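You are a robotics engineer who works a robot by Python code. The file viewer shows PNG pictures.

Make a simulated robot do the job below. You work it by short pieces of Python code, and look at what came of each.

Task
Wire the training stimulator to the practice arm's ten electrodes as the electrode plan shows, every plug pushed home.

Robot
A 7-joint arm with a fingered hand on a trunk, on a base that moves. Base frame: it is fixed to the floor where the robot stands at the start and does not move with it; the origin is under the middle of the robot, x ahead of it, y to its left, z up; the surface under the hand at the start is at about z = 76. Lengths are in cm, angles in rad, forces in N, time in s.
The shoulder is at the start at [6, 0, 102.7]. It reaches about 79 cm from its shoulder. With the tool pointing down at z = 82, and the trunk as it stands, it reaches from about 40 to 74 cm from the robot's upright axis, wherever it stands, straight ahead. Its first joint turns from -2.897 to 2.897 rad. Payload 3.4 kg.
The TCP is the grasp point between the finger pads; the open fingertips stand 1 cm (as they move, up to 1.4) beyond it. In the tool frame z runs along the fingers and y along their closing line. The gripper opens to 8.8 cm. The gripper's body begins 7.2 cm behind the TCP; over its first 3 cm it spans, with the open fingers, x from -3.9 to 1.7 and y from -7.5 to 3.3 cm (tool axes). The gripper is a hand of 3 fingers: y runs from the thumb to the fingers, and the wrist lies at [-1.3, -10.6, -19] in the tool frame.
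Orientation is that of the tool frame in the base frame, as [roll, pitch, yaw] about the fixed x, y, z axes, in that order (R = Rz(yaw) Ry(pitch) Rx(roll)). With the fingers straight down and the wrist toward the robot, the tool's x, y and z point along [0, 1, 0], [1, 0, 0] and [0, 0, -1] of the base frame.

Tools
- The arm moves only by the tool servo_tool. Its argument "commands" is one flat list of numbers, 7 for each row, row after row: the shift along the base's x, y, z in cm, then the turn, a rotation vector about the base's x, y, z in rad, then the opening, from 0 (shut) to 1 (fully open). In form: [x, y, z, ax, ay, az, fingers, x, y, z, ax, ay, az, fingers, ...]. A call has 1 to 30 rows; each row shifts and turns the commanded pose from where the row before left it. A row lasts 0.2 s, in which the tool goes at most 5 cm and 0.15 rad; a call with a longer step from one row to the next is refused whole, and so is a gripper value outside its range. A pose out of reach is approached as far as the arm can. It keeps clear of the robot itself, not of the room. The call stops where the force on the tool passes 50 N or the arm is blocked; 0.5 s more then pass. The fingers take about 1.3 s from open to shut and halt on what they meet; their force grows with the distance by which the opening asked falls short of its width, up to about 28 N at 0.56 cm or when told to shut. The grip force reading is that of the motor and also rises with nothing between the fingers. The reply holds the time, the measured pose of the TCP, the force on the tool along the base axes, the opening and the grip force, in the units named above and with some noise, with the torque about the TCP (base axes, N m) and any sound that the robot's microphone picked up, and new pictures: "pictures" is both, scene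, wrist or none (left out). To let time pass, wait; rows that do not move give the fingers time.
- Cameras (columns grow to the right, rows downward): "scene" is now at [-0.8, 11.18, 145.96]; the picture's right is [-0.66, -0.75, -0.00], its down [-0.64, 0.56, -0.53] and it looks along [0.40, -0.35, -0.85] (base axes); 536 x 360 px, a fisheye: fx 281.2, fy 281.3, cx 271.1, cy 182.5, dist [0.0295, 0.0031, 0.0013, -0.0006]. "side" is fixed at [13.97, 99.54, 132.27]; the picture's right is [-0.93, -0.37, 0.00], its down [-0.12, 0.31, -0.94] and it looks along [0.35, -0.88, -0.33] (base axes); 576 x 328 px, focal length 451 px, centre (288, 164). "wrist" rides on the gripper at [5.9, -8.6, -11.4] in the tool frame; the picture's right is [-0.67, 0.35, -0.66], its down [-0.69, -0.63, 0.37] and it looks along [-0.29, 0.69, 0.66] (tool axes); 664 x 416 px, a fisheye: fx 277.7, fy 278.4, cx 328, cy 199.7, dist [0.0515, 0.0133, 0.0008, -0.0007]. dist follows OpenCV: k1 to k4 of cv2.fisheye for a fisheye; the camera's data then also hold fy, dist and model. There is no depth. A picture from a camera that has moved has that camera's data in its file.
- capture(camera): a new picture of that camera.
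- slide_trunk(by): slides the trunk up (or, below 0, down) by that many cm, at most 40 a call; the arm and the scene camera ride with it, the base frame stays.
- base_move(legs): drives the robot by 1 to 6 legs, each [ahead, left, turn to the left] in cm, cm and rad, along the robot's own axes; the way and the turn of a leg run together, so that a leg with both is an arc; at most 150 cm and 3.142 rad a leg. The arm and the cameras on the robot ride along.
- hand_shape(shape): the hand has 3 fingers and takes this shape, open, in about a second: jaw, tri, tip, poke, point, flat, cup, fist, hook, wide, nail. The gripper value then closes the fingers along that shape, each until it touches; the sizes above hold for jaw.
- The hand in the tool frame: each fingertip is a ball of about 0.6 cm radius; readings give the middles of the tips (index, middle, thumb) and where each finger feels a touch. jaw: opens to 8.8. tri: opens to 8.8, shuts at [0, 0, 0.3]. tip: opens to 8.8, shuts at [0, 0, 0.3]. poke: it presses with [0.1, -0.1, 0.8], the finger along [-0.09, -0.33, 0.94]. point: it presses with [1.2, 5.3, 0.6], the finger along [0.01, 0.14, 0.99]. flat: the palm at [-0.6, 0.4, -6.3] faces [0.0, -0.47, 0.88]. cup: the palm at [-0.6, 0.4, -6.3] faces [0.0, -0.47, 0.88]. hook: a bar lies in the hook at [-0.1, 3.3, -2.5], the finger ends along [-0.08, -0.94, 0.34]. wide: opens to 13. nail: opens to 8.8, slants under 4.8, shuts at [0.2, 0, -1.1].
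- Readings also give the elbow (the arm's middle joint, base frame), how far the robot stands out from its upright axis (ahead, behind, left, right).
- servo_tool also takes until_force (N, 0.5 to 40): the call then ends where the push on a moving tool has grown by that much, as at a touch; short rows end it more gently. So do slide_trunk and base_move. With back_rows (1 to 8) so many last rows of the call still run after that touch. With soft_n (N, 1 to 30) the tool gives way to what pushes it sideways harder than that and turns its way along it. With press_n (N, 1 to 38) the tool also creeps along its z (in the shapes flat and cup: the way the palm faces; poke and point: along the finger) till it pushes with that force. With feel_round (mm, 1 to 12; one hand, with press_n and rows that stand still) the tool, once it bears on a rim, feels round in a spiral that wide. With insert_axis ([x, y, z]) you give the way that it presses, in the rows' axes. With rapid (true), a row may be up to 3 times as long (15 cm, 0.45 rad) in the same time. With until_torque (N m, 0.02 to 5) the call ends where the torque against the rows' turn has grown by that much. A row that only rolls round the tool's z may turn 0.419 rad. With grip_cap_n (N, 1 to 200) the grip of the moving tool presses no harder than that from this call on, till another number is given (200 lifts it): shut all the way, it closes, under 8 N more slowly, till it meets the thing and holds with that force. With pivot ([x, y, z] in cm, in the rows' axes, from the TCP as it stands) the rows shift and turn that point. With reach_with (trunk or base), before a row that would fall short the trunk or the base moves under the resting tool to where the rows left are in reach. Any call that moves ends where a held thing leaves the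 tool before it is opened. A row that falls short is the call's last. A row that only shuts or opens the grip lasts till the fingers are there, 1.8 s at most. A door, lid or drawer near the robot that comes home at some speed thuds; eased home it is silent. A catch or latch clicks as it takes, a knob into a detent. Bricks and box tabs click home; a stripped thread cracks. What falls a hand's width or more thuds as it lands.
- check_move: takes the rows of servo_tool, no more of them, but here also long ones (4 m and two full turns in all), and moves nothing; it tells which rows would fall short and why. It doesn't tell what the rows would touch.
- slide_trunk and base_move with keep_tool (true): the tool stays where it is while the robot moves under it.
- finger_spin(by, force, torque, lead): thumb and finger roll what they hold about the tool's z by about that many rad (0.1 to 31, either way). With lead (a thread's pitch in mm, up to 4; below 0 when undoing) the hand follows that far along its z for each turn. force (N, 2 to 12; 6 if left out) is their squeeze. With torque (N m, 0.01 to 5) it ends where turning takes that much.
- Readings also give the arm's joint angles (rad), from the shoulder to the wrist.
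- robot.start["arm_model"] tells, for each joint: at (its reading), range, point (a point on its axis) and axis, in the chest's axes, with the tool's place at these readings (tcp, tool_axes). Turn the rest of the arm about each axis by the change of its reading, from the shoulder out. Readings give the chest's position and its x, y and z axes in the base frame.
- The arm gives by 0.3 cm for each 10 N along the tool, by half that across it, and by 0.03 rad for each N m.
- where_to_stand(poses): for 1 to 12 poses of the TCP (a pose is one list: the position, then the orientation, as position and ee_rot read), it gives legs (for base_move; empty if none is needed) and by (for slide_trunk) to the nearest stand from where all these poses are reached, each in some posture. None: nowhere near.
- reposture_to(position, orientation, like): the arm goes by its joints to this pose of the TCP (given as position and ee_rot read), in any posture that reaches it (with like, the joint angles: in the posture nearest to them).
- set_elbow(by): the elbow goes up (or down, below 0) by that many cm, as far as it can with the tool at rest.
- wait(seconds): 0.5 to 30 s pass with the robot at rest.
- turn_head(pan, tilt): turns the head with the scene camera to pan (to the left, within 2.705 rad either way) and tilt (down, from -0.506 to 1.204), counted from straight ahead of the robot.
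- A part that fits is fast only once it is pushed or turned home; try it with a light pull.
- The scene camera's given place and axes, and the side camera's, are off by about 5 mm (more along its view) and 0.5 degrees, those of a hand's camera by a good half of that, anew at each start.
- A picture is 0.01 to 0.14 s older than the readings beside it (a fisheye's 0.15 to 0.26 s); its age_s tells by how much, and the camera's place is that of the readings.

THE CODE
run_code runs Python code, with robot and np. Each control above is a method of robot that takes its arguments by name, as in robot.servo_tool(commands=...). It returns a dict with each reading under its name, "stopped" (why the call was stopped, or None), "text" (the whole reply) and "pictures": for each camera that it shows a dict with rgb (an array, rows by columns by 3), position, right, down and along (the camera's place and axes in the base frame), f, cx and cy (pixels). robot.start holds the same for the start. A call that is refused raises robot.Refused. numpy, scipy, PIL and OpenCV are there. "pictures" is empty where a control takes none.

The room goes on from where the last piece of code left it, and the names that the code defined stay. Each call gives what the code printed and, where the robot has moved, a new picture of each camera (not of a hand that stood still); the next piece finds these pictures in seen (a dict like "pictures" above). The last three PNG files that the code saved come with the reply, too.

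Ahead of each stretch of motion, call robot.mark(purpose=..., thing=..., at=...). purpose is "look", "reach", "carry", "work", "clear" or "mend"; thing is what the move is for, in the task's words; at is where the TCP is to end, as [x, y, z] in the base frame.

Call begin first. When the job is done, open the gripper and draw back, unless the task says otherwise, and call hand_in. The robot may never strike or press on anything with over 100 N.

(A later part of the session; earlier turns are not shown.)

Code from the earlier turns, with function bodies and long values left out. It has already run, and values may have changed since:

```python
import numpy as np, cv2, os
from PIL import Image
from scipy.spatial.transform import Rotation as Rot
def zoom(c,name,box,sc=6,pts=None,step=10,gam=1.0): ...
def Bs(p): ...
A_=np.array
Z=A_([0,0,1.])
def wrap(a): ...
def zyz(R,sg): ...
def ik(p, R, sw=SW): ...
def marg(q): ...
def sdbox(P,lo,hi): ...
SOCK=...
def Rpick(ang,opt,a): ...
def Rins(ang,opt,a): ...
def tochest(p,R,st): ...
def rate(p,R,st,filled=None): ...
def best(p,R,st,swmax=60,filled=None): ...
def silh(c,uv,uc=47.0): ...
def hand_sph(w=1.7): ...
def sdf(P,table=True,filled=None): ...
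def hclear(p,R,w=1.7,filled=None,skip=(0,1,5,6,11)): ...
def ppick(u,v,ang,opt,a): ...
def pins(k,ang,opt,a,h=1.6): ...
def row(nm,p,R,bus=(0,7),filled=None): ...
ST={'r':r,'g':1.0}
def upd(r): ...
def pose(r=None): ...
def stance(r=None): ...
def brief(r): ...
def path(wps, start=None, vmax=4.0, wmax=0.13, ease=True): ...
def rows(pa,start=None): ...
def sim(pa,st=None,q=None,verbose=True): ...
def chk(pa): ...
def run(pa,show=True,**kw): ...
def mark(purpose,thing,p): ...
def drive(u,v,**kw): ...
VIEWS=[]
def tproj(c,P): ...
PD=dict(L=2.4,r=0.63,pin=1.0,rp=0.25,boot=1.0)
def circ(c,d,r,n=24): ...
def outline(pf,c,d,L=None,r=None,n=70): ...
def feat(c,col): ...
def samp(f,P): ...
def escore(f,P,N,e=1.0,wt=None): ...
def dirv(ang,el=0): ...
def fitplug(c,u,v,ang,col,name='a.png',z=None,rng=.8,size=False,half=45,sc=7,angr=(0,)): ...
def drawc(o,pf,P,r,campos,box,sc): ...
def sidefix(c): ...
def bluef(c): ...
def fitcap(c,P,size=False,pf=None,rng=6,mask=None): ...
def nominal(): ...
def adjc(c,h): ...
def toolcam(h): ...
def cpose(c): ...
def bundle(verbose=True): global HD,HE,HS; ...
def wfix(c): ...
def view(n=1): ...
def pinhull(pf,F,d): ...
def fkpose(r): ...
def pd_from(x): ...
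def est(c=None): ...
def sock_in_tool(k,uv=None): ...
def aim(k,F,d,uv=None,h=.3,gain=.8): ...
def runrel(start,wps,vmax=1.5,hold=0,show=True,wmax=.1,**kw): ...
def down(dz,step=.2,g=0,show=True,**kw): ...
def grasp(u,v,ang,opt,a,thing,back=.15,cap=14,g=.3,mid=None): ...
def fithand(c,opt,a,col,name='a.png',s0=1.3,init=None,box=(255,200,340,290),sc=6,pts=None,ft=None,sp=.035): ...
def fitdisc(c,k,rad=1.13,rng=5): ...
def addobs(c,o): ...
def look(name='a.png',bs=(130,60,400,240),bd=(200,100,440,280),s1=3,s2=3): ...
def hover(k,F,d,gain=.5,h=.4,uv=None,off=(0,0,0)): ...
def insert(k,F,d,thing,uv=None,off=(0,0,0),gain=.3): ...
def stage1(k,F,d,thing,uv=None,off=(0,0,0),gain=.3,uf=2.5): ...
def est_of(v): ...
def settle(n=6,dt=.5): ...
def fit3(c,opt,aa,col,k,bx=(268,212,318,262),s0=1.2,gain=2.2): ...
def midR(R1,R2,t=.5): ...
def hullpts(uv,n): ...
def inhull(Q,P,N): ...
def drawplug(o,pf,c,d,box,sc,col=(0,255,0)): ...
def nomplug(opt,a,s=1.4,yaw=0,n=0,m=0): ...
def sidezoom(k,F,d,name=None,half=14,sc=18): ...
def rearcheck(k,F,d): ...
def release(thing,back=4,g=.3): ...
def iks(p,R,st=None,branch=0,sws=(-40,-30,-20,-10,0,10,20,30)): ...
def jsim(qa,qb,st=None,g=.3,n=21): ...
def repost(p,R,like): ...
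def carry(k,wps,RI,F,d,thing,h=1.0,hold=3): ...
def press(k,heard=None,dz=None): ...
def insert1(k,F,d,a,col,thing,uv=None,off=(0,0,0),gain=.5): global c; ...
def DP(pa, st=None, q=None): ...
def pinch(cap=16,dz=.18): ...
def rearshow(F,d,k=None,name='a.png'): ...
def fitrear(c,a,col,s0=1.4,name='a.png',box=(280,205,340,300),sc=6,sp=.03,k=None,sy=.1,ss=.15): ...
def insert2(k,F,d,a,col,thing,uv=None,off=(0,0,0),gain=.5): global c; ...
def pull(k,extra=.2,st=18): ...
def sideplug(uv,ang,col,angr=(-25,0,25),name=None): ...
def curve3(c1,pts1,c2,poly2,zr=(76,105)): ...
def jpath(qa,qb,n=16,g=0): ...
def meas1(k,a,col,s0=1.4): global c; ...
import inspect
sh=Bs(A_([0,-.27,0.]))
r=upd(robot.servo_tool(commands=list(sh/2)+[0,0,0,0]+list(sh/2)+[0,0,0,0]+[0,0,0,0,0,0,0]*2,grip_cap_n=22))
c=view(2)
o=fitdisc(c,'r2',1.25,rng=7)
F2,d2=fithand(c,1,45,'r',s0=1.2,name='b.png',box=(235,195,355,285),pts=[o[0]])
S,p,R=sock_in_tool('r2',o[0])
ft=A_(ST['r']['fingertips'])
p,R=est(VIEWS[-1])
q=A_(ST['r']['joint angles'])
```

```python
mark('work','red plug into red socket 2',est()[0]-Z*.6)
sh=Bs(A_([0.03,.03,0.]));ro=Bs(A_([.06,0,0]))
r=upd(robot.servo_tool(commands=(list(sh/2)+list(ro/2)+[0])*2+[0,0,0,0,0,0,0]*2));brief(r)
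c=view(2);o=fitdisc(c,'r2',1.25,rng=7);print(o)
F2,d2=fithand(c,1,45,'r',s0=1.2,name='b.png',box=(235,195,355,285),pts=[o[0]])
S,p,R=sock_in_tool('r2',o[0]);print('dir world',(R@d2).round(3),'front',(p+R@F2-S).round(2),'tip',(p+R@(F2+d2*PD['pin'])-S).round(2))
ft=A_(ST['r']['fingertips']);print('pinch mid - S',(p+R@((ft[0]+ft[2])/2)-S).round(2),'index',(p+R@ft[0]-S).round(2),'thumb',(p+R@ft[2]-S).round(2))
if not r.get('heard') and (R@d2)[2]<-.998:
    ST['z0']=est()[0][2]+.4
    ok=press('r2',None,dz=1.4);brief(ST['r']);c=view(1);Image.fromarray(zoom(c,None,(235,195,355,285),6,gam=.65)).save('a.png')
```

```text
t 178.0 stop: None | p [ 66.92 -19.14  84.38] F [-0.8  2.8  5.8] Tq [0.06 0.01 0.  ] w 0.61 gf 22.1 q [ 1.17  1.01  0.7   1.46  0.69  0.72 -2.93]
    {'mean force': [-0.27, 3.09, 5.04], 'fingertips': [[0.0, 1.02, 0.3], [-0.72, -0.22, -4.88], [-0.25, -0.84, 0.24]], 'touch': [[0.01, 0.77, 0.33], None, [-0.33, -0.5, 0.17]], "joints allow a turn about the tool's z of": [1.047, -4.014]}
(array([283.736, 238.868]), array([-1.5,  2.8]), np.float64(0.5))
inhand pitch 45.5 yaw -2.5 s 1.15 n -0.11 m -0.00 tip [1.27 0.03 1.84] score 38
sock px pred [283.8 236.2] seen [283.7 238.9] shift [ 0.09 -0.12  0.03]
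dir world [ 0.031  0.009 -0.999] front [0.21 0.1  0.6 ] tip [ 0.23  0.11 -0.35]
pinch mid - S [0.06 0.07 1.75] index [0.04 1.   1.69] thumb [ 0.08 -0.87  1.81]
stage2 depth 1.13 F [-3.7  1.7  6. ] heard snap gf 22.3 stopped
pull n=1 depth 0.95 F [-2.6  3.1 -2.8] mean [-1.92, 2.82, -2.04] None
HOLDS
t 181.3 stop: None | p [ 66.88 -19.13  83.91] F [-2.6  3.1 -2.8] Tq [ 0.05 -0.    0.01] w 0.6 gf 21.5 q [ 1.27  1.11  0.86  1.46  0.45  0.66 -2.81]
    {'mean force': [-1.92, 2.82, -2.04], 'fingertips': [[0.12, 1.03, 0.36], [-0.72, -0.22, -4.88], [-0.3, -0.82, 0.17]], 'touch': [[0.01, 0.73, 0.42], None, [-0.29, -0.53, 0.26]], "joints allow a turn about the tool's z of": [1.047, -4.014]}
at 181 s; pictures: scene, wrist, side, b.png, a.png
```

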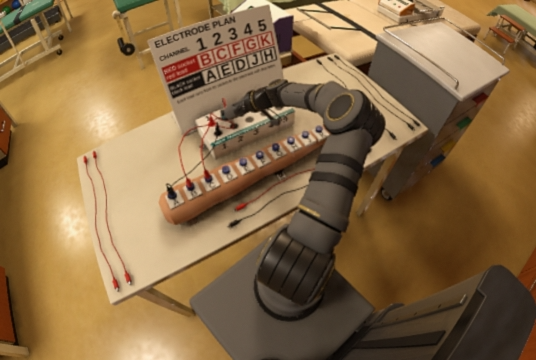

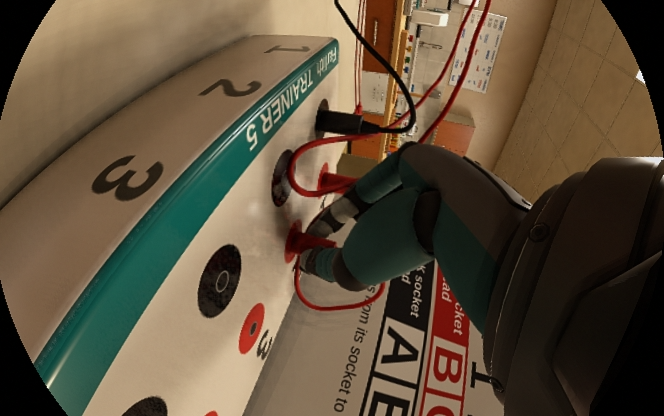

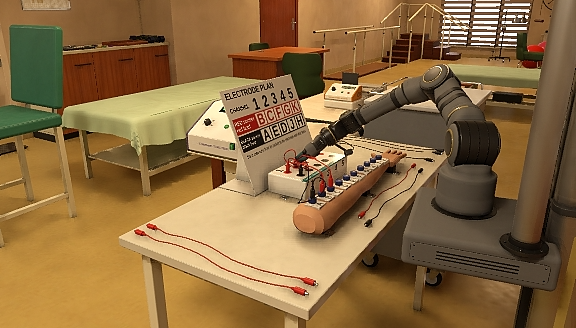

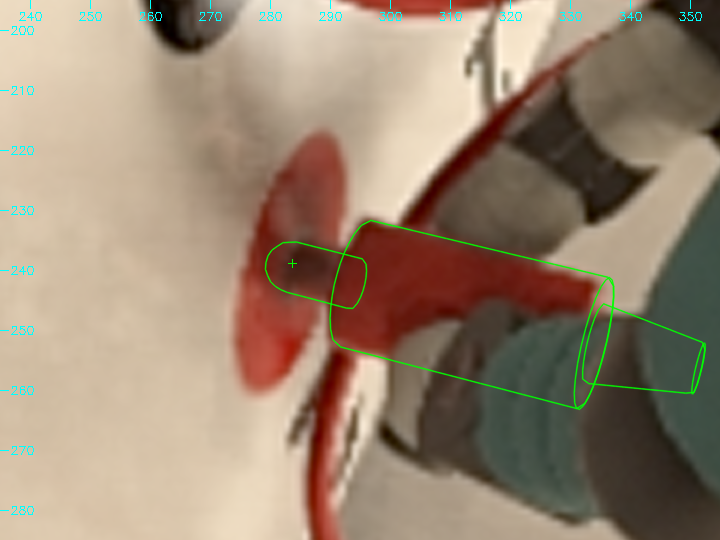

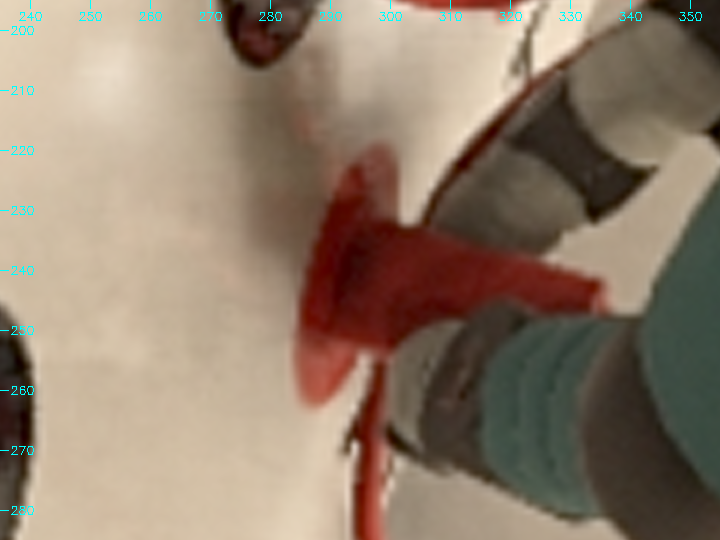

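```python
st=stance();print(np.round(st,1))
sws=(-60,-45,-30,-15,0,15,30,45,60)
def showik(p,R,st=None,sws=sws):
    Q=iks(p,R,st=st,sws=sws)
    for b in range(Q.shape[0]):
        for i,s in enumerate(sws):
            m=marg(Q[b,i])
            if m>.1:print('  b',b,'sw',s,Q[b,i].round(2),'m %.2f'%m)
pP,RP=ppick(35.95,27.8,181,1,45);print('pick L3n');showik(pP,RP)
for h in (0,15,-15):
    pI,RI=pins('r3',h,1,45);print('r3 h',h,hclear(pI,RI));showik(pI,RI)
```

```text
[  6.7  -7.6   9.8 102.4]
pick L3n
  b 0 sw -60 [-1.09  1.41 -1.    1.49  1.9   1.83 -1.52] m 0.18
  b 0 sw -45 [-0.97  1.26 -0.79  1.49  1.69  1.67 -1.55] m 0.34
  b 0 sw -30 [-0.81  1.14 -0.56  1.49  1.48  1.51 -1.56] m 0.50
  b 0 sw -15 [-0.61  1.06 -0.29  1.49  1.27  1.35 -1.52] m 0.66
  b 0 sw 0 [-0.39  1.04  0.    1.49  1.05  1.2  -1.46] m 0.81
  b 0 sw 15 [-0.18  1.06  0.29  1.49  0.8   1.07 -1.35] m 0.94
  b 0 sw 30 [ 0.02  1.14  0.56  1.49  0.51  0.97 -1.2 ] m 0.92
  b 0 sw 45 [ 0.18  1.26  0.79  1.49  0.2   0.92 -1.01] m 0.80
  b 0 sw 60 [ 0.3   1.41  1.    1.49 -0.13  0.91 -0.81] m 0.65
  b 1 sw -60 [-1.09  1.41 -1.    1.49 -1.24 -1.83  1.63] m 0.18
  b 1 sw -45 [-0.97  1.26 -0.79  1.49 -1.45 -1.67  1.59] m 0.34
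  b 1 sw -30 [-0.81  1.14 -0.56  1.49 -1.66 -1.51  1.59] m 0.50
  b 1 sw -15 [-0.61  1.06 -0.29  1.49 -1.87 -1.35  1.62] m 0.66
  b 1 sw 0 [-0.39  1.04  0.    1.49 -2.09 -1.2   1.68] m 0.77
  b 1 sw 15 [-0.18  1.06  0.29  1.49 -2.34 -1.07  1.79] m 0.52
  b 1 sw 30 [ 0.02  1.14  0.56  1.49 -2.63 -0.97  1.94] m 0.23
  b 2 sw -45 [ 2.18 -1.26  2.35  1.49  1.69  1.67 -1.55] m 0.21
  b 3 sw -45 [ 2.18 -1.26  2.35  1.49 -1.45 -1.67  1.59] m 0.21
r3 h 0 (np.float64(1.6), 10)
  b 0 sw 30 [ 1.14  1.07  0.61  1.24  0.57  0.91 -2.87] m 0.13
  b 0 sw 45 [ 1.27  1.18  0.87  1.24  0.25  0.85 -2.71] m 0.30
  b 0 sw 60 [ 1.37  1.31  1.1   1.24 -0.1   0.84 -2.52] m 0.48
  b 1 sw -60 [ 0.18  1.31 -1.1   1.24 -1.1  -1.66  0.07] m 0.35
  b 1 sw -45 [ 0.27  1.18 -0.87  1.24 -1.32 -1.53  0.02] m 0.48
  b 1 sw -30 [ 0.4   1.07 -0.61  1.24 -1.54 -1.39 -0.  ] m 0.62
  b 1 sw -15 [ 0.58  0.99 -0.31  1.24 -1.77 -1.25  0.01] m 0.76
  b 1 sw 0 [ 0.77  0.97  0.    1.24 -2.01 -1.12  0.06] m 0.86
  b 1 sw 15 [ 0.96  0.99  0.31  1.24 -2.27 -1.    0.14] m 0.59
  b 1 sw 30 [ 1.14  1.07  0.61  1.24 -2.57 -0.91  0.27] m 0.30
  b 2 sw 45 [-1.87 -1.18 -2.27  1.24  0.25  0.85 -2.71] m 0.29
  b 2 sw 60 [-1.78 -1.31 -2.04  1.24 -0.1   0.84 -2.52] m 0.15
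r3 h 15 (np.float64(2.0), 0)
  b 0 sw 30 [ 1.02  1.24  0.56  0.85  0.46  1.28 -2.89] m 0.11
  b 0 sw 45 [ 1.12  1.31  0.82  0.85  0.19  1.25 -2.79] m 0.21
  b 0 sw 60 [ 1.19  1.41  1.07  0.85 -0.09  1.24 -2.69] m 0.31
  b 1 sw -60 [ 0.38  1.41 -1.07  0.85 -1.18 -1.79  0.06] m 0.22
  b 1 sw -45 [ 0.45  1.31 -0.82  0.85 -1.43 -1.69  0.03] m 0.31
  b 1 sw -30 [ 0.54  1.24 -0.56  0.85 -1.67 -1.59  0.03] m 0.41
  b 1 sw -15 [ 0.66  1.19 -0.28  0.85 -1.91 -1.5   0.05] m 0.51
  b 1 sw 0 [ 0.78  1.17  0.    0.85 -2.16 -1.41  0.1 ] m 0.60
  b 1 sw 15 [ 0.91  1.19  0.28  0.85 -2.42 -1.34  0.16] m 0.44
  b 1 sw 30 [ 1.02  1.24  0.56  0.85 -2.68 -1.28  0.25] m 0.18
  b 2 sw 45 [-2.03 -1.31 -2.32  0.85  0.19  1.25 -2.79] m 0.15
  b 3 sw -45 [-2.69 -1.31  2.32  0.85 -1.43 -1.69  0.03] m 0.15
r3 h -15 (np.float64(1.0), 7)
  b 0 sw 30 [ 1.2   0.96  0.66  1.49  0.76  0.58 -2.89] m 0.11
  b 0 sw 45 [ 1.36  1.09  0.92  1.49  0.31  0.5  -2.61] m 0.39
  b 0 sw 60 [ 1.46  1.26  1.14  1.49 -0.2   0.49 -2.27] m 0.73
  b 1 sw -60 [ 0.    1.26 -1.14  1.49 -0.99 -1.49  0.13] m 0.52
  b 1 sw -45 [ 0.11  1.09 -0.92  1.49 -1.18 -1.34  0.06] m 0.66
  b 1 sw -30 [ 0.27  0.96 -0.66  1.49 -1.37 -1.19  0.01] m 0.82
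  b 1 sw -15 [ 0.48  0.86 -0.35  1.49 -1.57 -1.03 -0.01] m 0.98
  b 1 sw 0 [ 0.73  0.83  0.    1.49 -1.79 -0.86  0.01] m 1.07
  b 1 sw 15 [ 0.99  0.86  0.35  1.49 -2.05 -0.71  0.09] m 0.81
  b 1 sw 30 [ 1.2   0.96  0.66  1.49 -2.39 -0.58  0.25] m 0.48
  b 2 sw 45 [-1.79 -1.09 -2.22  1.49  0.31  0.5  -2.61] m 0.34
  b 2 sw 60 [-1.68 -1.26 -2.    1.49 -0.2   0.49 -2.27] m 0.21
at 181 s; pictures: none, as the robot has not moved
```

```python
look(bs=(60,60,380,310),bd=(120,120,440,310),s1=3,s2=3)
```

```text
at 181 s; pictures: a.png
```

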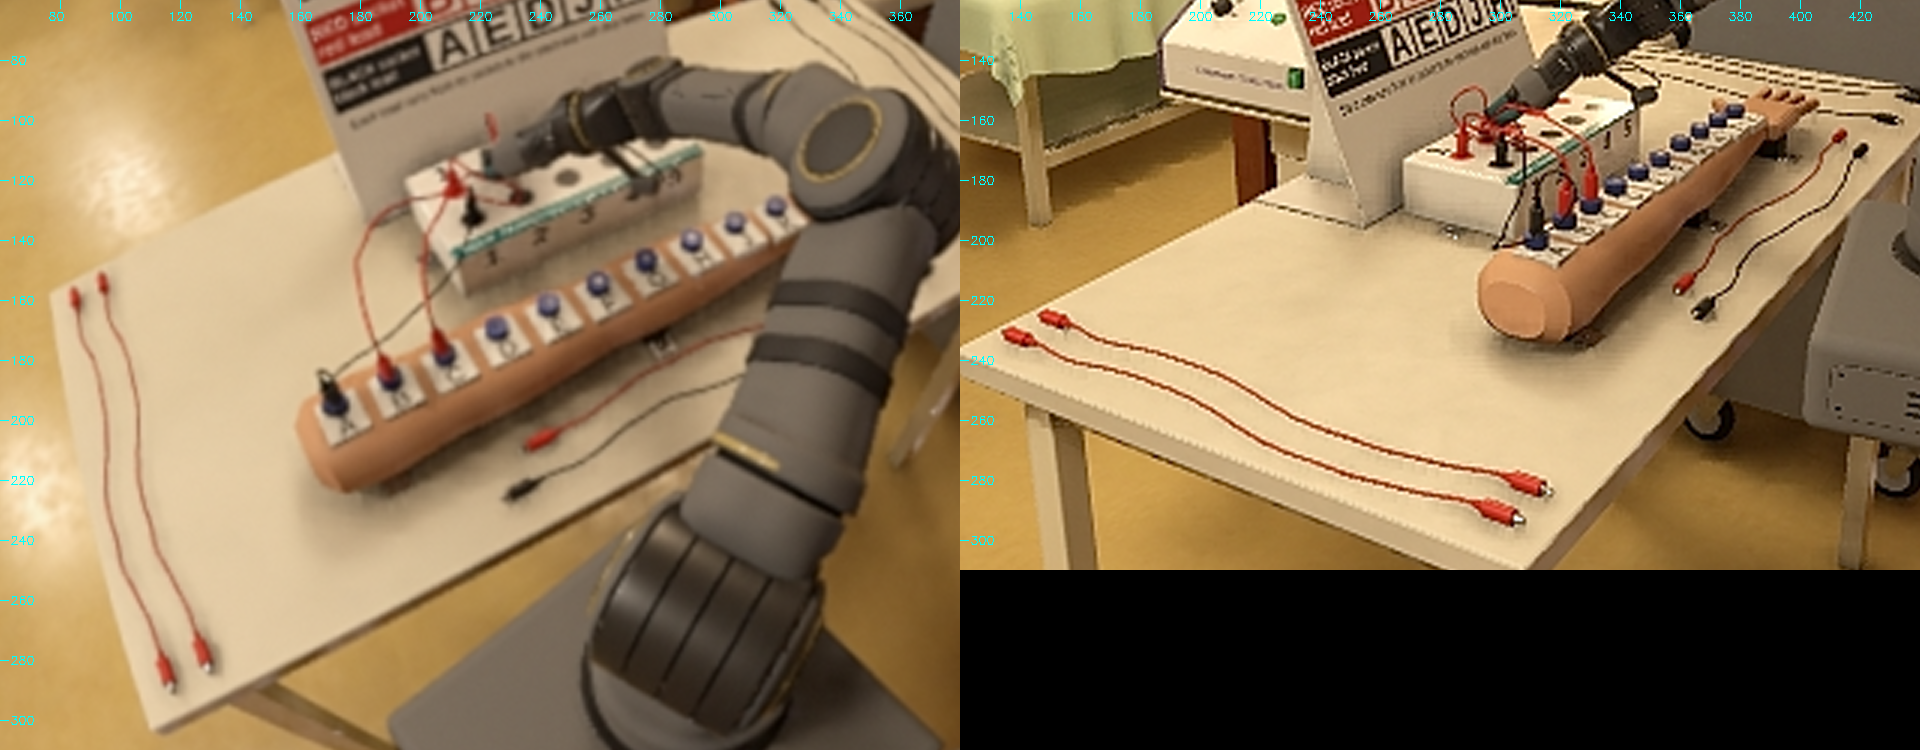

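```python
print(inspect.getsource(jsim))
p,R=pose()
pa=path([(p-R[:,2]*5+Z*1,R,.3),(p-R[:,2]*9+Z*9,R,.3)]);q1=sim(pa)
pH=pP+Z*4.5-dirv(181)*4
for b,s in ((1,-15),(1,0),(0,15)):
    qb=iks(pH+Z*5,RP,sws=(s,))[b,0];print(b,s,qb.round(2));jsim(q1,qb)
for nm,(pp,RR) in dict(far=ppick(73,22,10,1,38),F0=pins('F',0,1,38),F30=pins('F',30,1,38),F60=pins('F',60,1,38)).items():
    print(nm,hclear(pp,RR));showik(pp,RR,sws=(-30,0,30))
```

```text
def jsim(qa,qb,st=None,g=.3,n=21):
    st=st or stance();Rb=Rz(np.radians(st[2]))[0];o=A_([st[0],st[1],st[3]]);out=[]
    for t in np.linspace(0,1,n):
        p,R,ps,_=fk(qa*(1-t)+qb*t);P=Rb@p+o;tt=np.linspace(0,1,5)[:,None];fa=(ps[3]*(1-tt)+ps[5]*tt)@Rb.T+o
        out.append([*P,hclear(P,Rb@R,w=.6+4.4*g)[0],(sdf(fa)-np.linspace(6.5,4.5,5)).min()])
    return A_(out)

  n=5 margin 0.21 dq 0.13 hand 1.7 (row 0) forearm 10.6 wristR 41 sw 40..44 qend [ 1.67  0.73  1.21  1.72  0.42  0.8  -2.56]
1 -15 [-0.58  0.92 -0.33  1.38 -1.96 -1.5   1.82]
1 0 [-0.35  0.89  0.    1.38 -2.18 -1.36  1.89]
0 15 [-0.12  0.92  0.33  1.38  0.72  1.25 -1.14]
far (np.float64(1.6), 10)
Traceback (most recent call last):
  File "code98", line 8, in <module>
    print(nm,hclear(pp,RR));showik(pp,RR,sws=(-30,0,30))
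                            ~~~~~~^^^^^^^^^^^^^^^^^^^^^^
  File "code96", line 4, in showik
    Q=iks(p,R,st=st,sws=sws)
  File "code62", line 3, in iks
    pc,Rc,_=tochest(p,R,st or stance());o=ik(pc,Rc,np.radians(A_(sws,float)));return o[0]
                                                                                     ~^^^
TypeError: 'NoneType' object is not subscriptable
at 181 s; pictures: none, as the robot has not moved
```

```python
def showik(p,R,st=None,sws=sws):
    try:Q=iks(p,R,st=st,sws=sws)
    except TypeError: print('  out of reach');return
    for b in range(2):
        for i,s in enumerate(sws):
            m=marg(Q[b,i])
            if m>.1:print('  b',b,'sw',s,Q[b,i].round(2),'m %.2f'%m)
for b,s in ((1,-15),(0,15)):
    qb=iks(pH+Z*5,RP,sws=(s,))[b,0];print(b,s,qb.round(2));print(jsim(q1,qb,n=13).round(1))
for nm,(pp,RR) in dict(far=ppick(70,18,10,1,38),far2=ppick(66,22,20,1,38),far3=ppick(73,22,10,1,45),far4=ppick(73,22,10,-1,45),F0=pins('F',0,1,38),F30=pins('F',30,1,38),F60=pins('F',60,1,38)).items():
    print(nm,hclear(pp,RR));showik(pp,RR,sws=(-30,0,30))
```

```text
1 -15 [-0.58  0.92 -0.33  1.38 -1.96 -1.5   1.82]
[[ 60.3 -19.1  99.1  13.3  23.4]
 [ 62.6 -19.8  94.    8.4  21. ]
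 [ 65.2 -19.9  90.5   4.   18.9]
 [ 68.3 -18.8  88.6   2.6  16.8]
 [ 71.7 -15.8  88.    3.7  13.4]
 [ 74.7 -10.6  88.3   2.1  11. ]
 [ 76.3  -3.2  89.1   2.4  10. ]
 [ 75.5   5.7  89.6   9.   10.1]
 [ 71.7  14.9  89.6   7.4   9.4]
 [ 65.   22.7  88.8   5.7   8.6]
 [ 56.4  27.6  87.6   6.3   8.1]
 [ 47.6  29.2  86.6   9.    8.6]
 [ 40.1  27.9  86.4  10.7  10.7]]
0 15 [-0.12  0.92  0.33  1.38  0.72  1.25 -1.14]
[[ 60.3 -19.1  99.1  13.3  23.4]
 [ 60.9 -14.5  97.5  11.1  22.1]
 [ 61.1  -9.9  96.    9.2  21. ]
 [ 60.7  -5.2  94.5   9.9  19.8]
 [ 59.8  -0.7  93.2  11.8  17.2]
 [ 58.6   3.7  92.    9.6  15.3]
 [ 56.8   8.   90.8   8.4  14.4]
 [ 54.8  12.   89.8   7.2  13.6]
 [ 52.4  15.7  88.9   7.1  12.6]
 [ 49.7  19.2  88.2   7.5  11.4]
 [ 46.7  22.4  87.5   8.3  10.4]
 [ 43.5  25.3  86.9  10.1   9.6]
 [ 40.2  27.9  86.4  10.7  10. ]]
far (np.float64(1.6), 10)
  b 0 sw -30 [-0.71  1.39 -0.52  0.82 -0.47  0.94  2.7 ] m 0.31
  b 0 sw 0 [-0.48  1.33  0.    0.82 -1.05  1.07  2.86] m 0.14
  b 1 sw -30 [-0.71  1.39 -0.52  0.82  2.67 -0.94 -0.45] m 0.19
  b 1 sw 0 [-0.48  1.33  0.    0.82  2.09 -1.07 -0.28] m 0.73
  b 1 sw 30 [-0.26  1.39  0.52  0.82  1.58 -1.26 -0.23] m 0.67
far2 (np.float64(1.6), 10)
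  b 0 sw -30 [-0.87  1.26 -0.54  1.12 -0.56  0.75  2.76] m 0.25
  b 1 sw -30 [-0.87  1.26 -0.54  1.12  2.58 -0.75 -0.39] m 0.28
  b 1 sw 0 [-0.57  1.18  0.    1.12  1.97 -0.94 -0.17] m 0.88
  b 1 sw 30 [-0.26  1.26  0.54  1.12  1.49 -1.19 -0.12] m 0.80
far3 (np.float64(1.2), 10)
  out of reach
far4 (np.float64(1.7), 7)
  b 0 sw -30 [-0.42  1.3  -0.53  1.01  1.92  0.78 -2.88] m 0.12
  b 0 sw 30 [ 0.14  1.3   0.53  1.01  0.82  0.34 -2.71] m 0.29
  b 1 sw -30 [-0.42  1.3  -0.53  1.01 -1.22 -0.78  0.26] m 0.76
  b 1 sw 0 [-0.14  1.23  0.    1.01 -1.65 -0.55  0.21] m 0.83
  b 1 sw 30 [ 0.14  1.3   0.53  1.01 -2.32 -0.34  0.43] m 0.54
F0 (np.float64(1.7), 5)
  b 0 sw -30 [ 0.13  0.65 -0.96  2.26  1.58  1.58  2.48] m 0.31
  b 0 sw 0 [1.04 0.4  0.   2.26 1.27 1.15 2.55] m 0.31
  b 0 sw 30 [1.94 0.65 0.96 2.26 0.81 0.77 2.81] m 0.19
  b 1 sw -30 [ 0.13  0.65 -0.96  2.26 -1.57 -1.58 -0.66] m 0.31
  b 1 sw 0 [ 1.04  0.4   0.    2.26 -1.87 -1.15 -0.6 ] m 0.31
  b 1 sw 30 [ 1.94  0.65  0.96  2.26 -2.33 -0.77 -0.33] m 0.31
F30 (np.float64(1.9), 5)
  b 0 sw -30 [ 0.35  0.8  -0.77  1.85  1.2   1.79  2.38] m 0.22
  b 0 sw 0 [0.99 0.62 0.   1.85 0.85 1.46 2.57] m 0.43
  b 0 sw 30 [1.63 0.8  0.77 1.85 0.42 1.23 2.89] m 0.11
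  b 1 sw -30 [ 0.35  0.8  -0.77  1.85 -1.94 -1.79 -0.77] m 0.22
  b 1 sw 0 [ 0.99  0.62  0.    1.85 -2.29 -1.46 -0.57] m 0.55
  b 1 sw 30 [ 1.63  0.8   0.77  1.85 -2.72 -1.23 -0.25] m 0.14
F60 (np.float64(2.1), 0)
  b 0 sw 0 [0.87 0.85 0.   1.44 0.55 1.78 2.48] m 0.23
  b 0 sw 30 [1.32 0.97 0.65 1.44 0.18 1.66 2.78] m 0.22
  b 1 sw 0 [ 0.87  0.85  0.    1.44 -2.59 -1.78 -0.66] m 0.23
at 181 s; pictures: none, as the robot has not moved
```

```python
p,R=pose();Lr='red lead for channel 3'
w1=(p-R[:,2]*4.5+Z*1.0,R,.3);w2=(p-R[:,2]*8+Z*8,R,.3)
wm=(A_([50,5,98.]),midR(R,RP,.5),.3)
pa=path([w1,w2,wm,(pH+Z*4,RP,.3),(pH,RP,.3)]);pa+=pa[-1:]*3
q=sim(pa);t=chk(pa);print(DP(pa))
if t.startswith('every'):
    release('red plug in red socket 2')
    pa=path([w1,w2,wm,(pH+Z*4,RP,.3),(pH,RP,.3)]);pa+=pa[-1:]*3
    mark('reach',Lr,pP);r=run(pa)
    c=view(2);pl=fitplug(c,35.95,27.8,181,'r')
```

```text
n=24 margin 0.21 dq 0.17 hand 1.4 (row 0) forearm 5.3 wristR 37 sw 20..44 qend [ 0.11  1.17  0.72  1.34  0.31  1.09 -1.  ]
  check: every row is in reach
(np.float64(0.71), array([-0.31,  1.01,  0.06,  1.34,  0.93,  1.29, -1.3 ]))
released w 2.66 None None
t 188.7 stop: None | p [40.15 27.91 81.56] F [ 0.4  0.4 -0.6] Tq [ 0.05 -0.01  0.03] w 2.58 gf 0.1 q [ 0.13  1.18  0.75  1.34  0.26  1.1  -0.98]
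    {'mean force': [0.35, -0.08, -0.49], 'fingertips': [[-0.02, 1.81, 0.37], [-0.67, -0.33, -4.07], [0.04, -1.95, 0.3]], "joints allow a turn about the tool's z of": [2.618, -0.873]}
plug [36.   27.75] ang 179.8 [] score 0.58
at 189 s; pictures: scene, wrist, side, a.png
```

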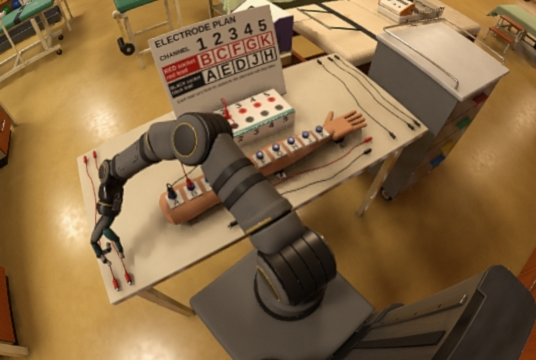

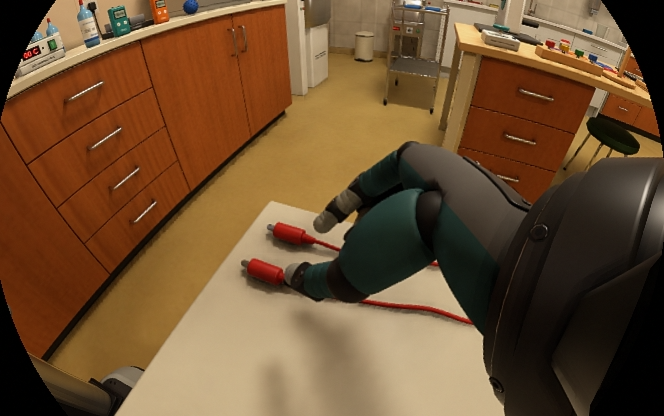

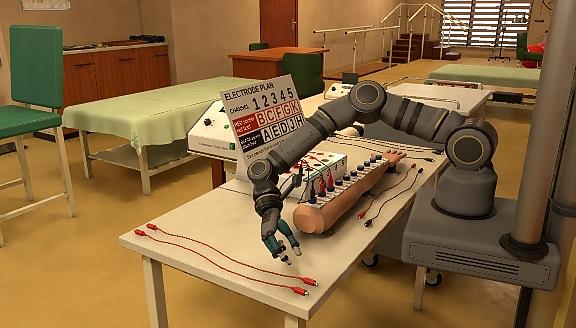

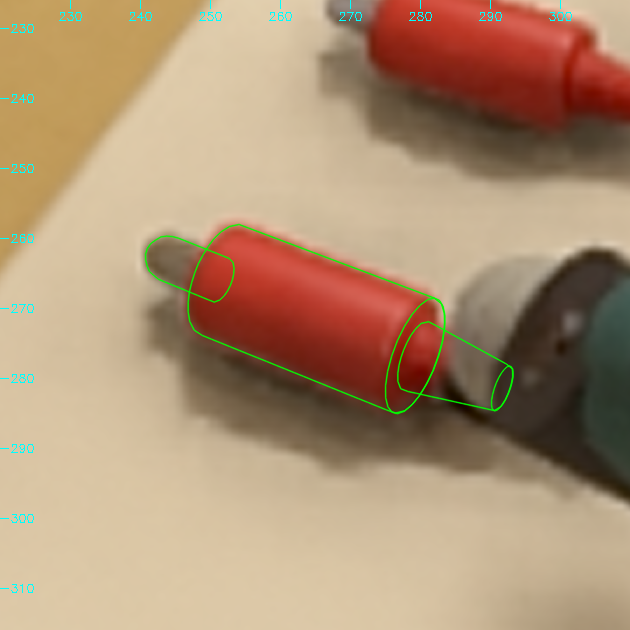

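```python
r=grasp(*pl,1,45,'red lead for channel 3')
r=pinch(dz=.22)
c=view(2);F,d=fithand(c,1,45,'r',s0=1.4,name='a.png',box=(235,195,355,285))
```

```text
t 191.2 stop: stopped in row 4: the force on the tool changed by as much as was asked; the commanded pose now lies on the row's line, as far along as the tool got | p [36.32 27.88 77.11] F [1.1 0.1 0.6] Tq [ 0.    0.   -0.01] w 2.55 gf 0.0 q [ 0.17  1.23  0.75  1.5   0.28  0.91 -1.05]
    {'fingertips': [[-0.02, 1.81, 0.37], [-0.67, -0.33, -4.07], [0.03, -2.04, 0.35]], 'touch': [None, None, [-0.5, -2.3, 1.03]], "joints allow a turn about the tool's z of": [2.793, -1.047], 'stopped in row 4': "the force on the tool changed by as much as was asked; the commanded pose now lies on the row's line, as far along as the tool got"}
t 192.5 stop: None | p [36.55 27.72 76.94] F [ 0.7 -1.4  3.1] Tq [-0.02  0.02  0.03] w 0.49 gf 15.6 q [ 0.17  1.23  0.75  1.5   0.27  0.91 -1.06]
    {'fingertips': [[0.11, 0.82, 0.42], [-0.67, -0.33, -4.07], [0.09, -1.34, 0.25]], 'touch': [[0.18, 0.39, 0.38], None, [0.0, -1.04, 0.48]], "joints allow a turn about the tool's z of": [2.793, -1.047]}
inhand pitch 45.4 yaw -4.9 s 1.39 n -0.06 m 0.01 tip [ 1.7  -0.42  2.03] score 56
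at 192 s; pictures: scene, wrist, side, a.png
```

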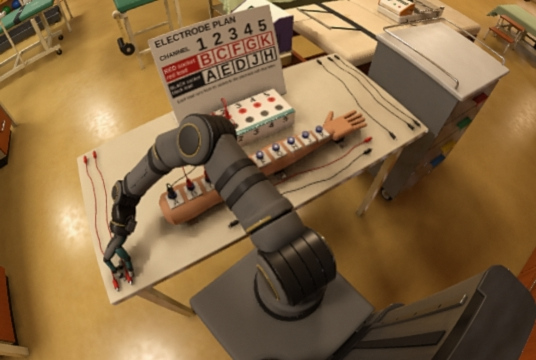

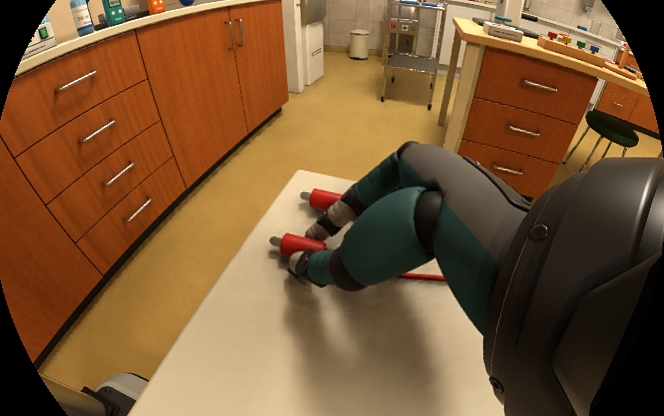

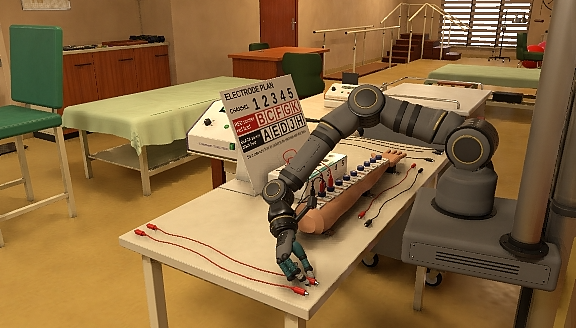

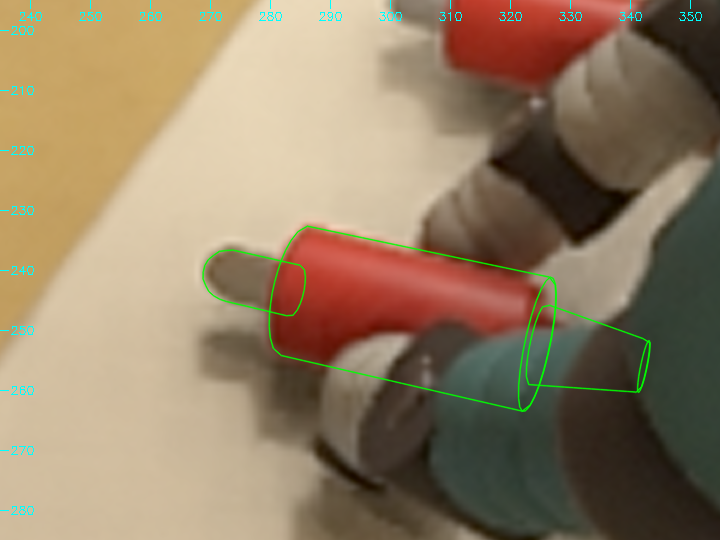

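```python
st=stance()
for an in (10,30,50,70):
    print('ang',an)
    for u in (64,68,72,76,80):
        print('  u',u,[ '%5.2f'%best(*ppick(u,v,an,1,40),st)[0] for v in (10,14,18,22,26)])
```

```text
ang 10
  u 64 [' 1.00', ' 1.01', ' 0.94', ' 0.83', ' 0.68']
  u 68 [' 0.99', ' 0.92', ' 0.82', ' 0.68', '-1.00']
  u 72 [' 0.87', ' 0.78', ' 0.63', '-1.00', '-1.00']
  u 76 [' 0.70', ' 0.36', '-1.00', '-1.00', '-1.00']
  u 80 ['-1.00', '-1.00', '-1.00', '-1.00', '-1.00']
ang 30
  u 64 [' 0.17', ' 0.87', ' 0.99', ' 1.02', ' 0.93']
  u 68 [' 0.42', ' 1.02', ' 1.00', ' 0.92', ' 0.82']
  u 72 [' 0.58', ' 0.94', ' 0.89', ' 0.79', ' 0.63']
  u 76 [' 0.77', ' 0.83', ' 0.73', ' 0.46', '-1.00']
  u 80 [' 0.61', ' 0.50', '-1.00', '-1.00', '-1.00']
ang 50
  u 64 ['-0.75', '-0.19', ' 0.58', ' 0.94', ' 1.05']
  u 68 ['-0.14', ' 0.16', ' 0.79', ' 1.03', ' 0.96']
  u 72 [' 0.54', ' 0.46', ' 0.80', ' 0.92', ' 0.84']
  u 76 [' 0.81', ' 0.71', ' 0.86', ' 0.77', ' 0.64']
  u 80 [' 0.81', ' 0.71', ' 0.52', '-1.00', '-1.00']
ang 70
  u 64 ['-0.45', '-0.39', '-0.29', ' 0.37', ' 0.99']
  u 68 [' 0.29', ' 0.32', ' 0.37', ' 0.65', ' 0.99']
  u 72 [' 0.71', ' 0.67', ' 0.56', ' 0.70', ' 0.88']
  u 76 [' 0.93', ' 0.90', ' 0.85', ' 0.75', ' 0.70']
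  u 80 [' 0.75', ' 0.71', ' 0.62', ' 0.13', '-1.00']
at 192 s; pictures: none, as the robot has not moved
```

```python
Fn,dn=nomplug(1,45,1.4);p,R=pose();RI=Rins(0,1,45)
wps=[(p+Z*.3,R,0),(p+A_([1,-1,7]),R,0),(A_([42,14,97.]),midR(R,RI,.3),0),(A_([48,0,102.]),midR(R,RI,.62),0),(A_([59,-17,99.]),midR(R,RI,.95),0)]
r=carry('r3',wps,RI,Fn,dn,'red plug to red socket 3')
if r is not None:
    settle();F,d,uv=meas1('r3',45,'r')
```

```text
n=26 margin 0.29 dq 0.28 hand 2.3 (row 22) forearm 2.8 wristR 33 sw -2..42 qend [ 1.26  1.11  0.84  1.26  0.31  0.87 -2.71]
  check: every row is in reach
  home clear (np.float64(1.3), 10)
t 197.8 stop: None | p [ 66.82 -24.16  86.14] F [1.6 0.1 0.8] Tq [0.01 0.01 0.03] w 0.48 gf 7.3 q [ 1.2   1.06  0.72  1.25  0.46  0.9  -2.79]
    {'mean force': [-0.05, 0.24, -0.33], 'fingertips': [[0.11, 0.82, 0.42], [-0.78, -0.16, -5.05], [0.13, -1.26, 0.33]], 'touch': [[0.06, 0.57, 0.38], None, [0.05, -0.75, 0.35]], "joints allow a turn about the tool's z of": [1.396, -1.745]}
settled after 1 [0.11 0.82 0.42] [ 0.13 -1.26  0.33]
socket (array([-1.5,  2.2]), np.float64(0.76))
inhand pitch 44.6 yaw -1.4 s 1.29 n -0.12 m 0.00 tip [ 1.63 -0.24  2.03] score 50
sock px pred [257.4 234.6] seen [257.1 235.4] shift [ 0.03 -0.04 -0.  ]
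tip-socket [-0.13  0.01  1.02] lean deg 1.7
at 198 s; pictures: scene, wrist, side, b.png
```

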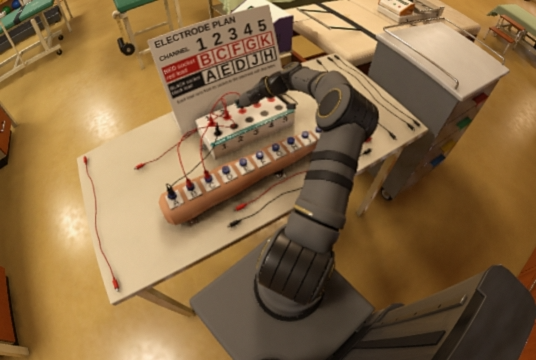

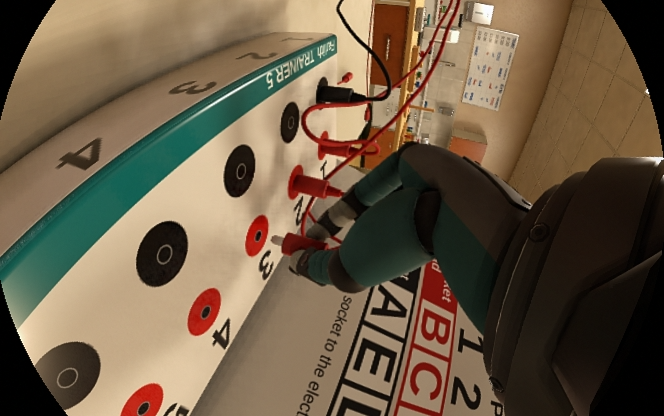

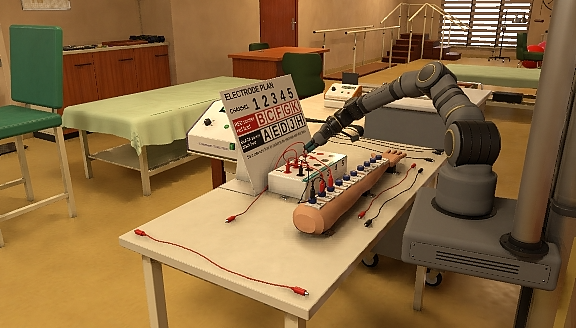

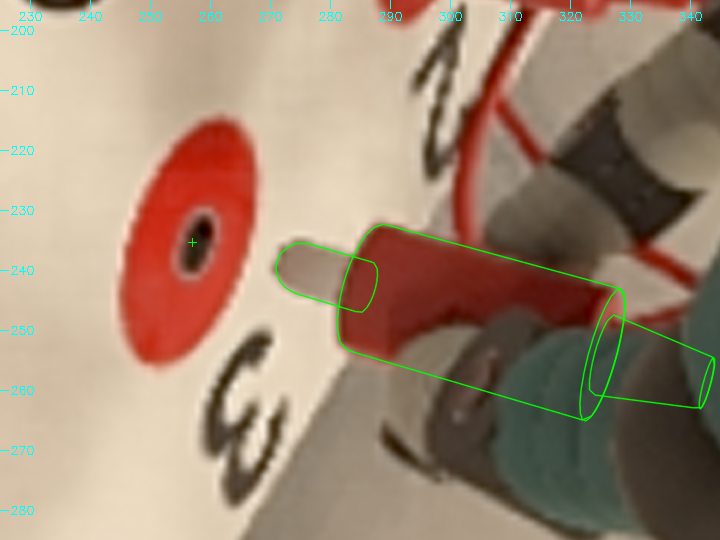

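```python
def diag(k,a=45,col='r',s0=1.3):
    global c
    c=view(2);o=fitdisc(c,k,1.25,rng=7) if k[0] in 'rb' else fitcap(c,SOCK[k])
    F2,d2=fithand(c,1,a,col,s0=s0,name='b.png',box=(235,195,355,285),pts=[o[0]])
    S,p,R=sock_in_tool(k,o[0]);print('dir world',(R@d2).round(3),'front',(p+R@F2-S).round(2),'tip',(p+R@(F2+d2*PD['pin'])-S).round(2))
    ft=A_(ST['r']['fingertips']);print('pinch mid - S',(p+R@((ft[0]+ft[2])/2)-S).round(2),'index',(p+R@ft[0]-S).round(2),'thumb',(p+R@ft[2]-S).round(2));return F2,d2,S
ok=insert1('r3',F,d,45,'r','red plug into red socket 3',uv=uv,gain=.6);brief(ST['r'])
if not ok:diag('r3')
```

```text
sock px pred [257.4 234.6] seen [257.1 235.4] shift [ 0.03 -0.04 -0.  ]
tip-socket [-0.13  0.01  1.02] lean deg 1.7
stage1 depth 0.18 F [0.9 1.1 2. ] None stopped xy err [0.12 0.03] tip shift [[0.06, 0.01, 0.0], [-0.01, 0.04, -0.11]]
inhand pitch 45.4 yaw -1.0 s 1.29 n -0.17 m 0.00 tip [ 1.59 -0.2   2.04] score 48
change of lean 0.9
t 200.4 stop: stopped in row 7: the force on the tool changed by as much as was asked; the commanded pose now lies on the row's line, as far along as the tool got | p [ 67.05 -24.26  84.99] F [0.9 1.1 2. ] Tq [0.02 0.   0.  ] w 0.44 gf 10.2 q [ 1.2   1.1   0.72  1.23  0.46  0.89 -2.81]
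    {'fingertips': [[0.17, 0.83, 0.42], [-0.78, -0.16, -5.05], [0.12, -1.22, 0.22]], 'touch': [[0.06, 0.53, 0.4], None, [0.02, -0.8, 0.35]], "joints allow a turn about the tool's z of": [1.396, -1.745], 'stopped in row 7': "the force on the tool changed by as much as was asked; the commanded pose now lies on the row's line, as far along as the tool got"}
inhand pitch 45.1 yaw -1.2 s 1.28 n -0.15 m -0.01 tip [ 1.61 -0.23  2.  ] score 47
sock px pred [274.3 236.8] seen [274.4 238.6] shift [ 0.06 -0.07  0.03]
dir world [ 0.011 -0.008 -1.   ] front [0.1  0.04 0.75] tip [ 0.11  0.03 -0.2 ]
pinch mid - S [-0.07  0.03  2.03] index [-0.02  1.06  1.96] thumb [-0.12 -0.99  2.11]
at 200 s; pictures: scene, wrist, side, a.png, b.png
```

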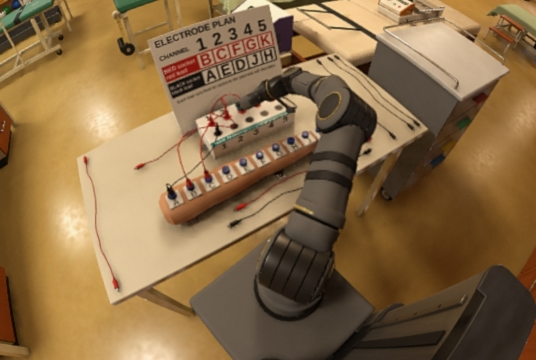

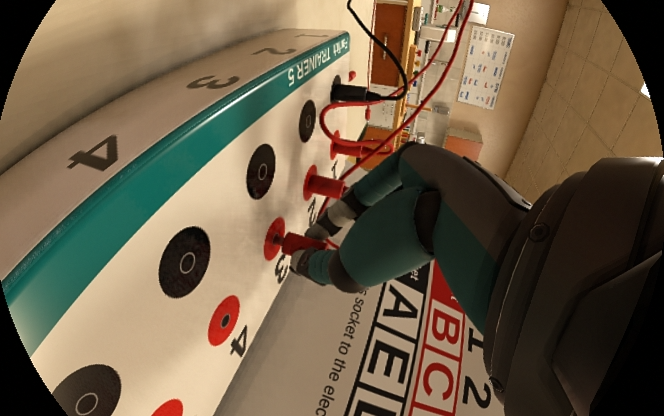

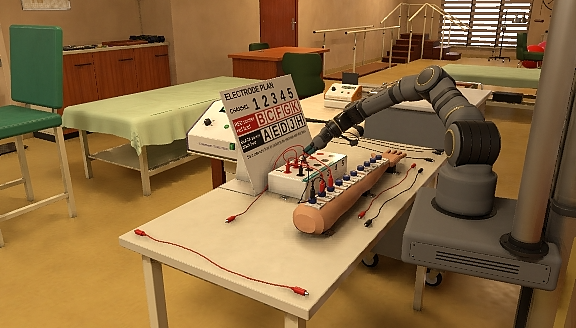

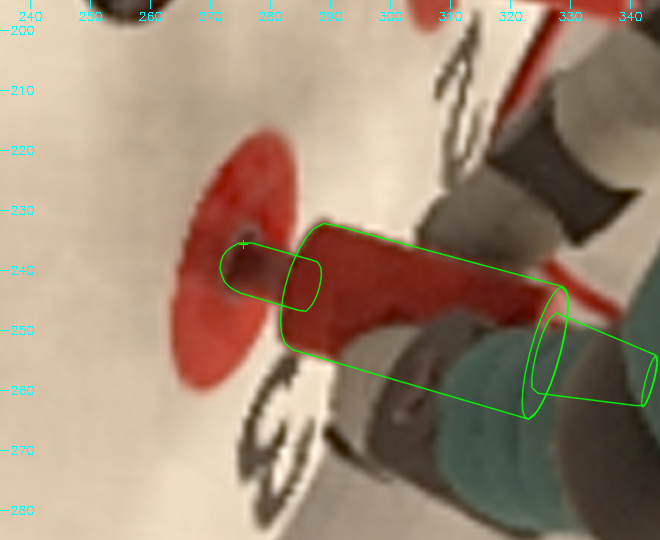

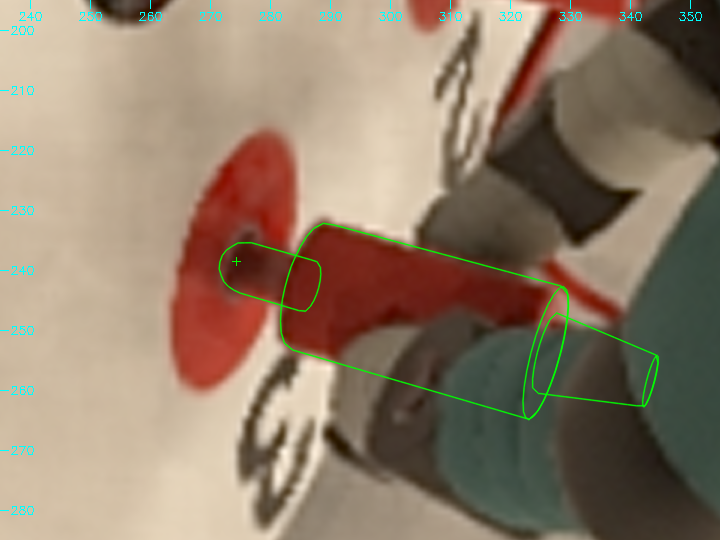

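```python
ST['recentre']=A_([-.08,-.03,0]);ok=press('r3',None);brief(ST['r'])
if not ok:diag('r3')
else: c=view(1);Image.fromarray(zoom(c,None,(235,195,355,285),6,gam=.65)).save('a.png')
```

```text
stage2 depth 1.24 F [-1.   1.  13.4] heard snap gf 15.9 
pull n=2 depth 0.78 F [-0.2 -0.8 -5. ] mean [-0.03, -1.01, -3.92] None
HOLDS
t 206.0 stop: None | p [ 66.9  -24.27  84.35] F [-0.2 -0.8 -5. ] Tq [-0.06 -0.    0.01] w 0.43 gf 15.6 q [ 1.2   1.12  0.72  1.23  0.46  0.88 -2.82]
    {'mean force': [-0.03, -1.01, -3.92], 'fingertips': [[0.11, 0.76, 0.43], [-0.78, -0.16, -5.05], [0.29, -1.04, 0.28]], 'touch': [[0.1, 0.4, 0.35], None, [0.3, -0.93, 0.26]], "joints allow a turn about the tool's z of": [1.396, -1.745]}
at 206 s; pictures: scene, wrist, side, a.png
```

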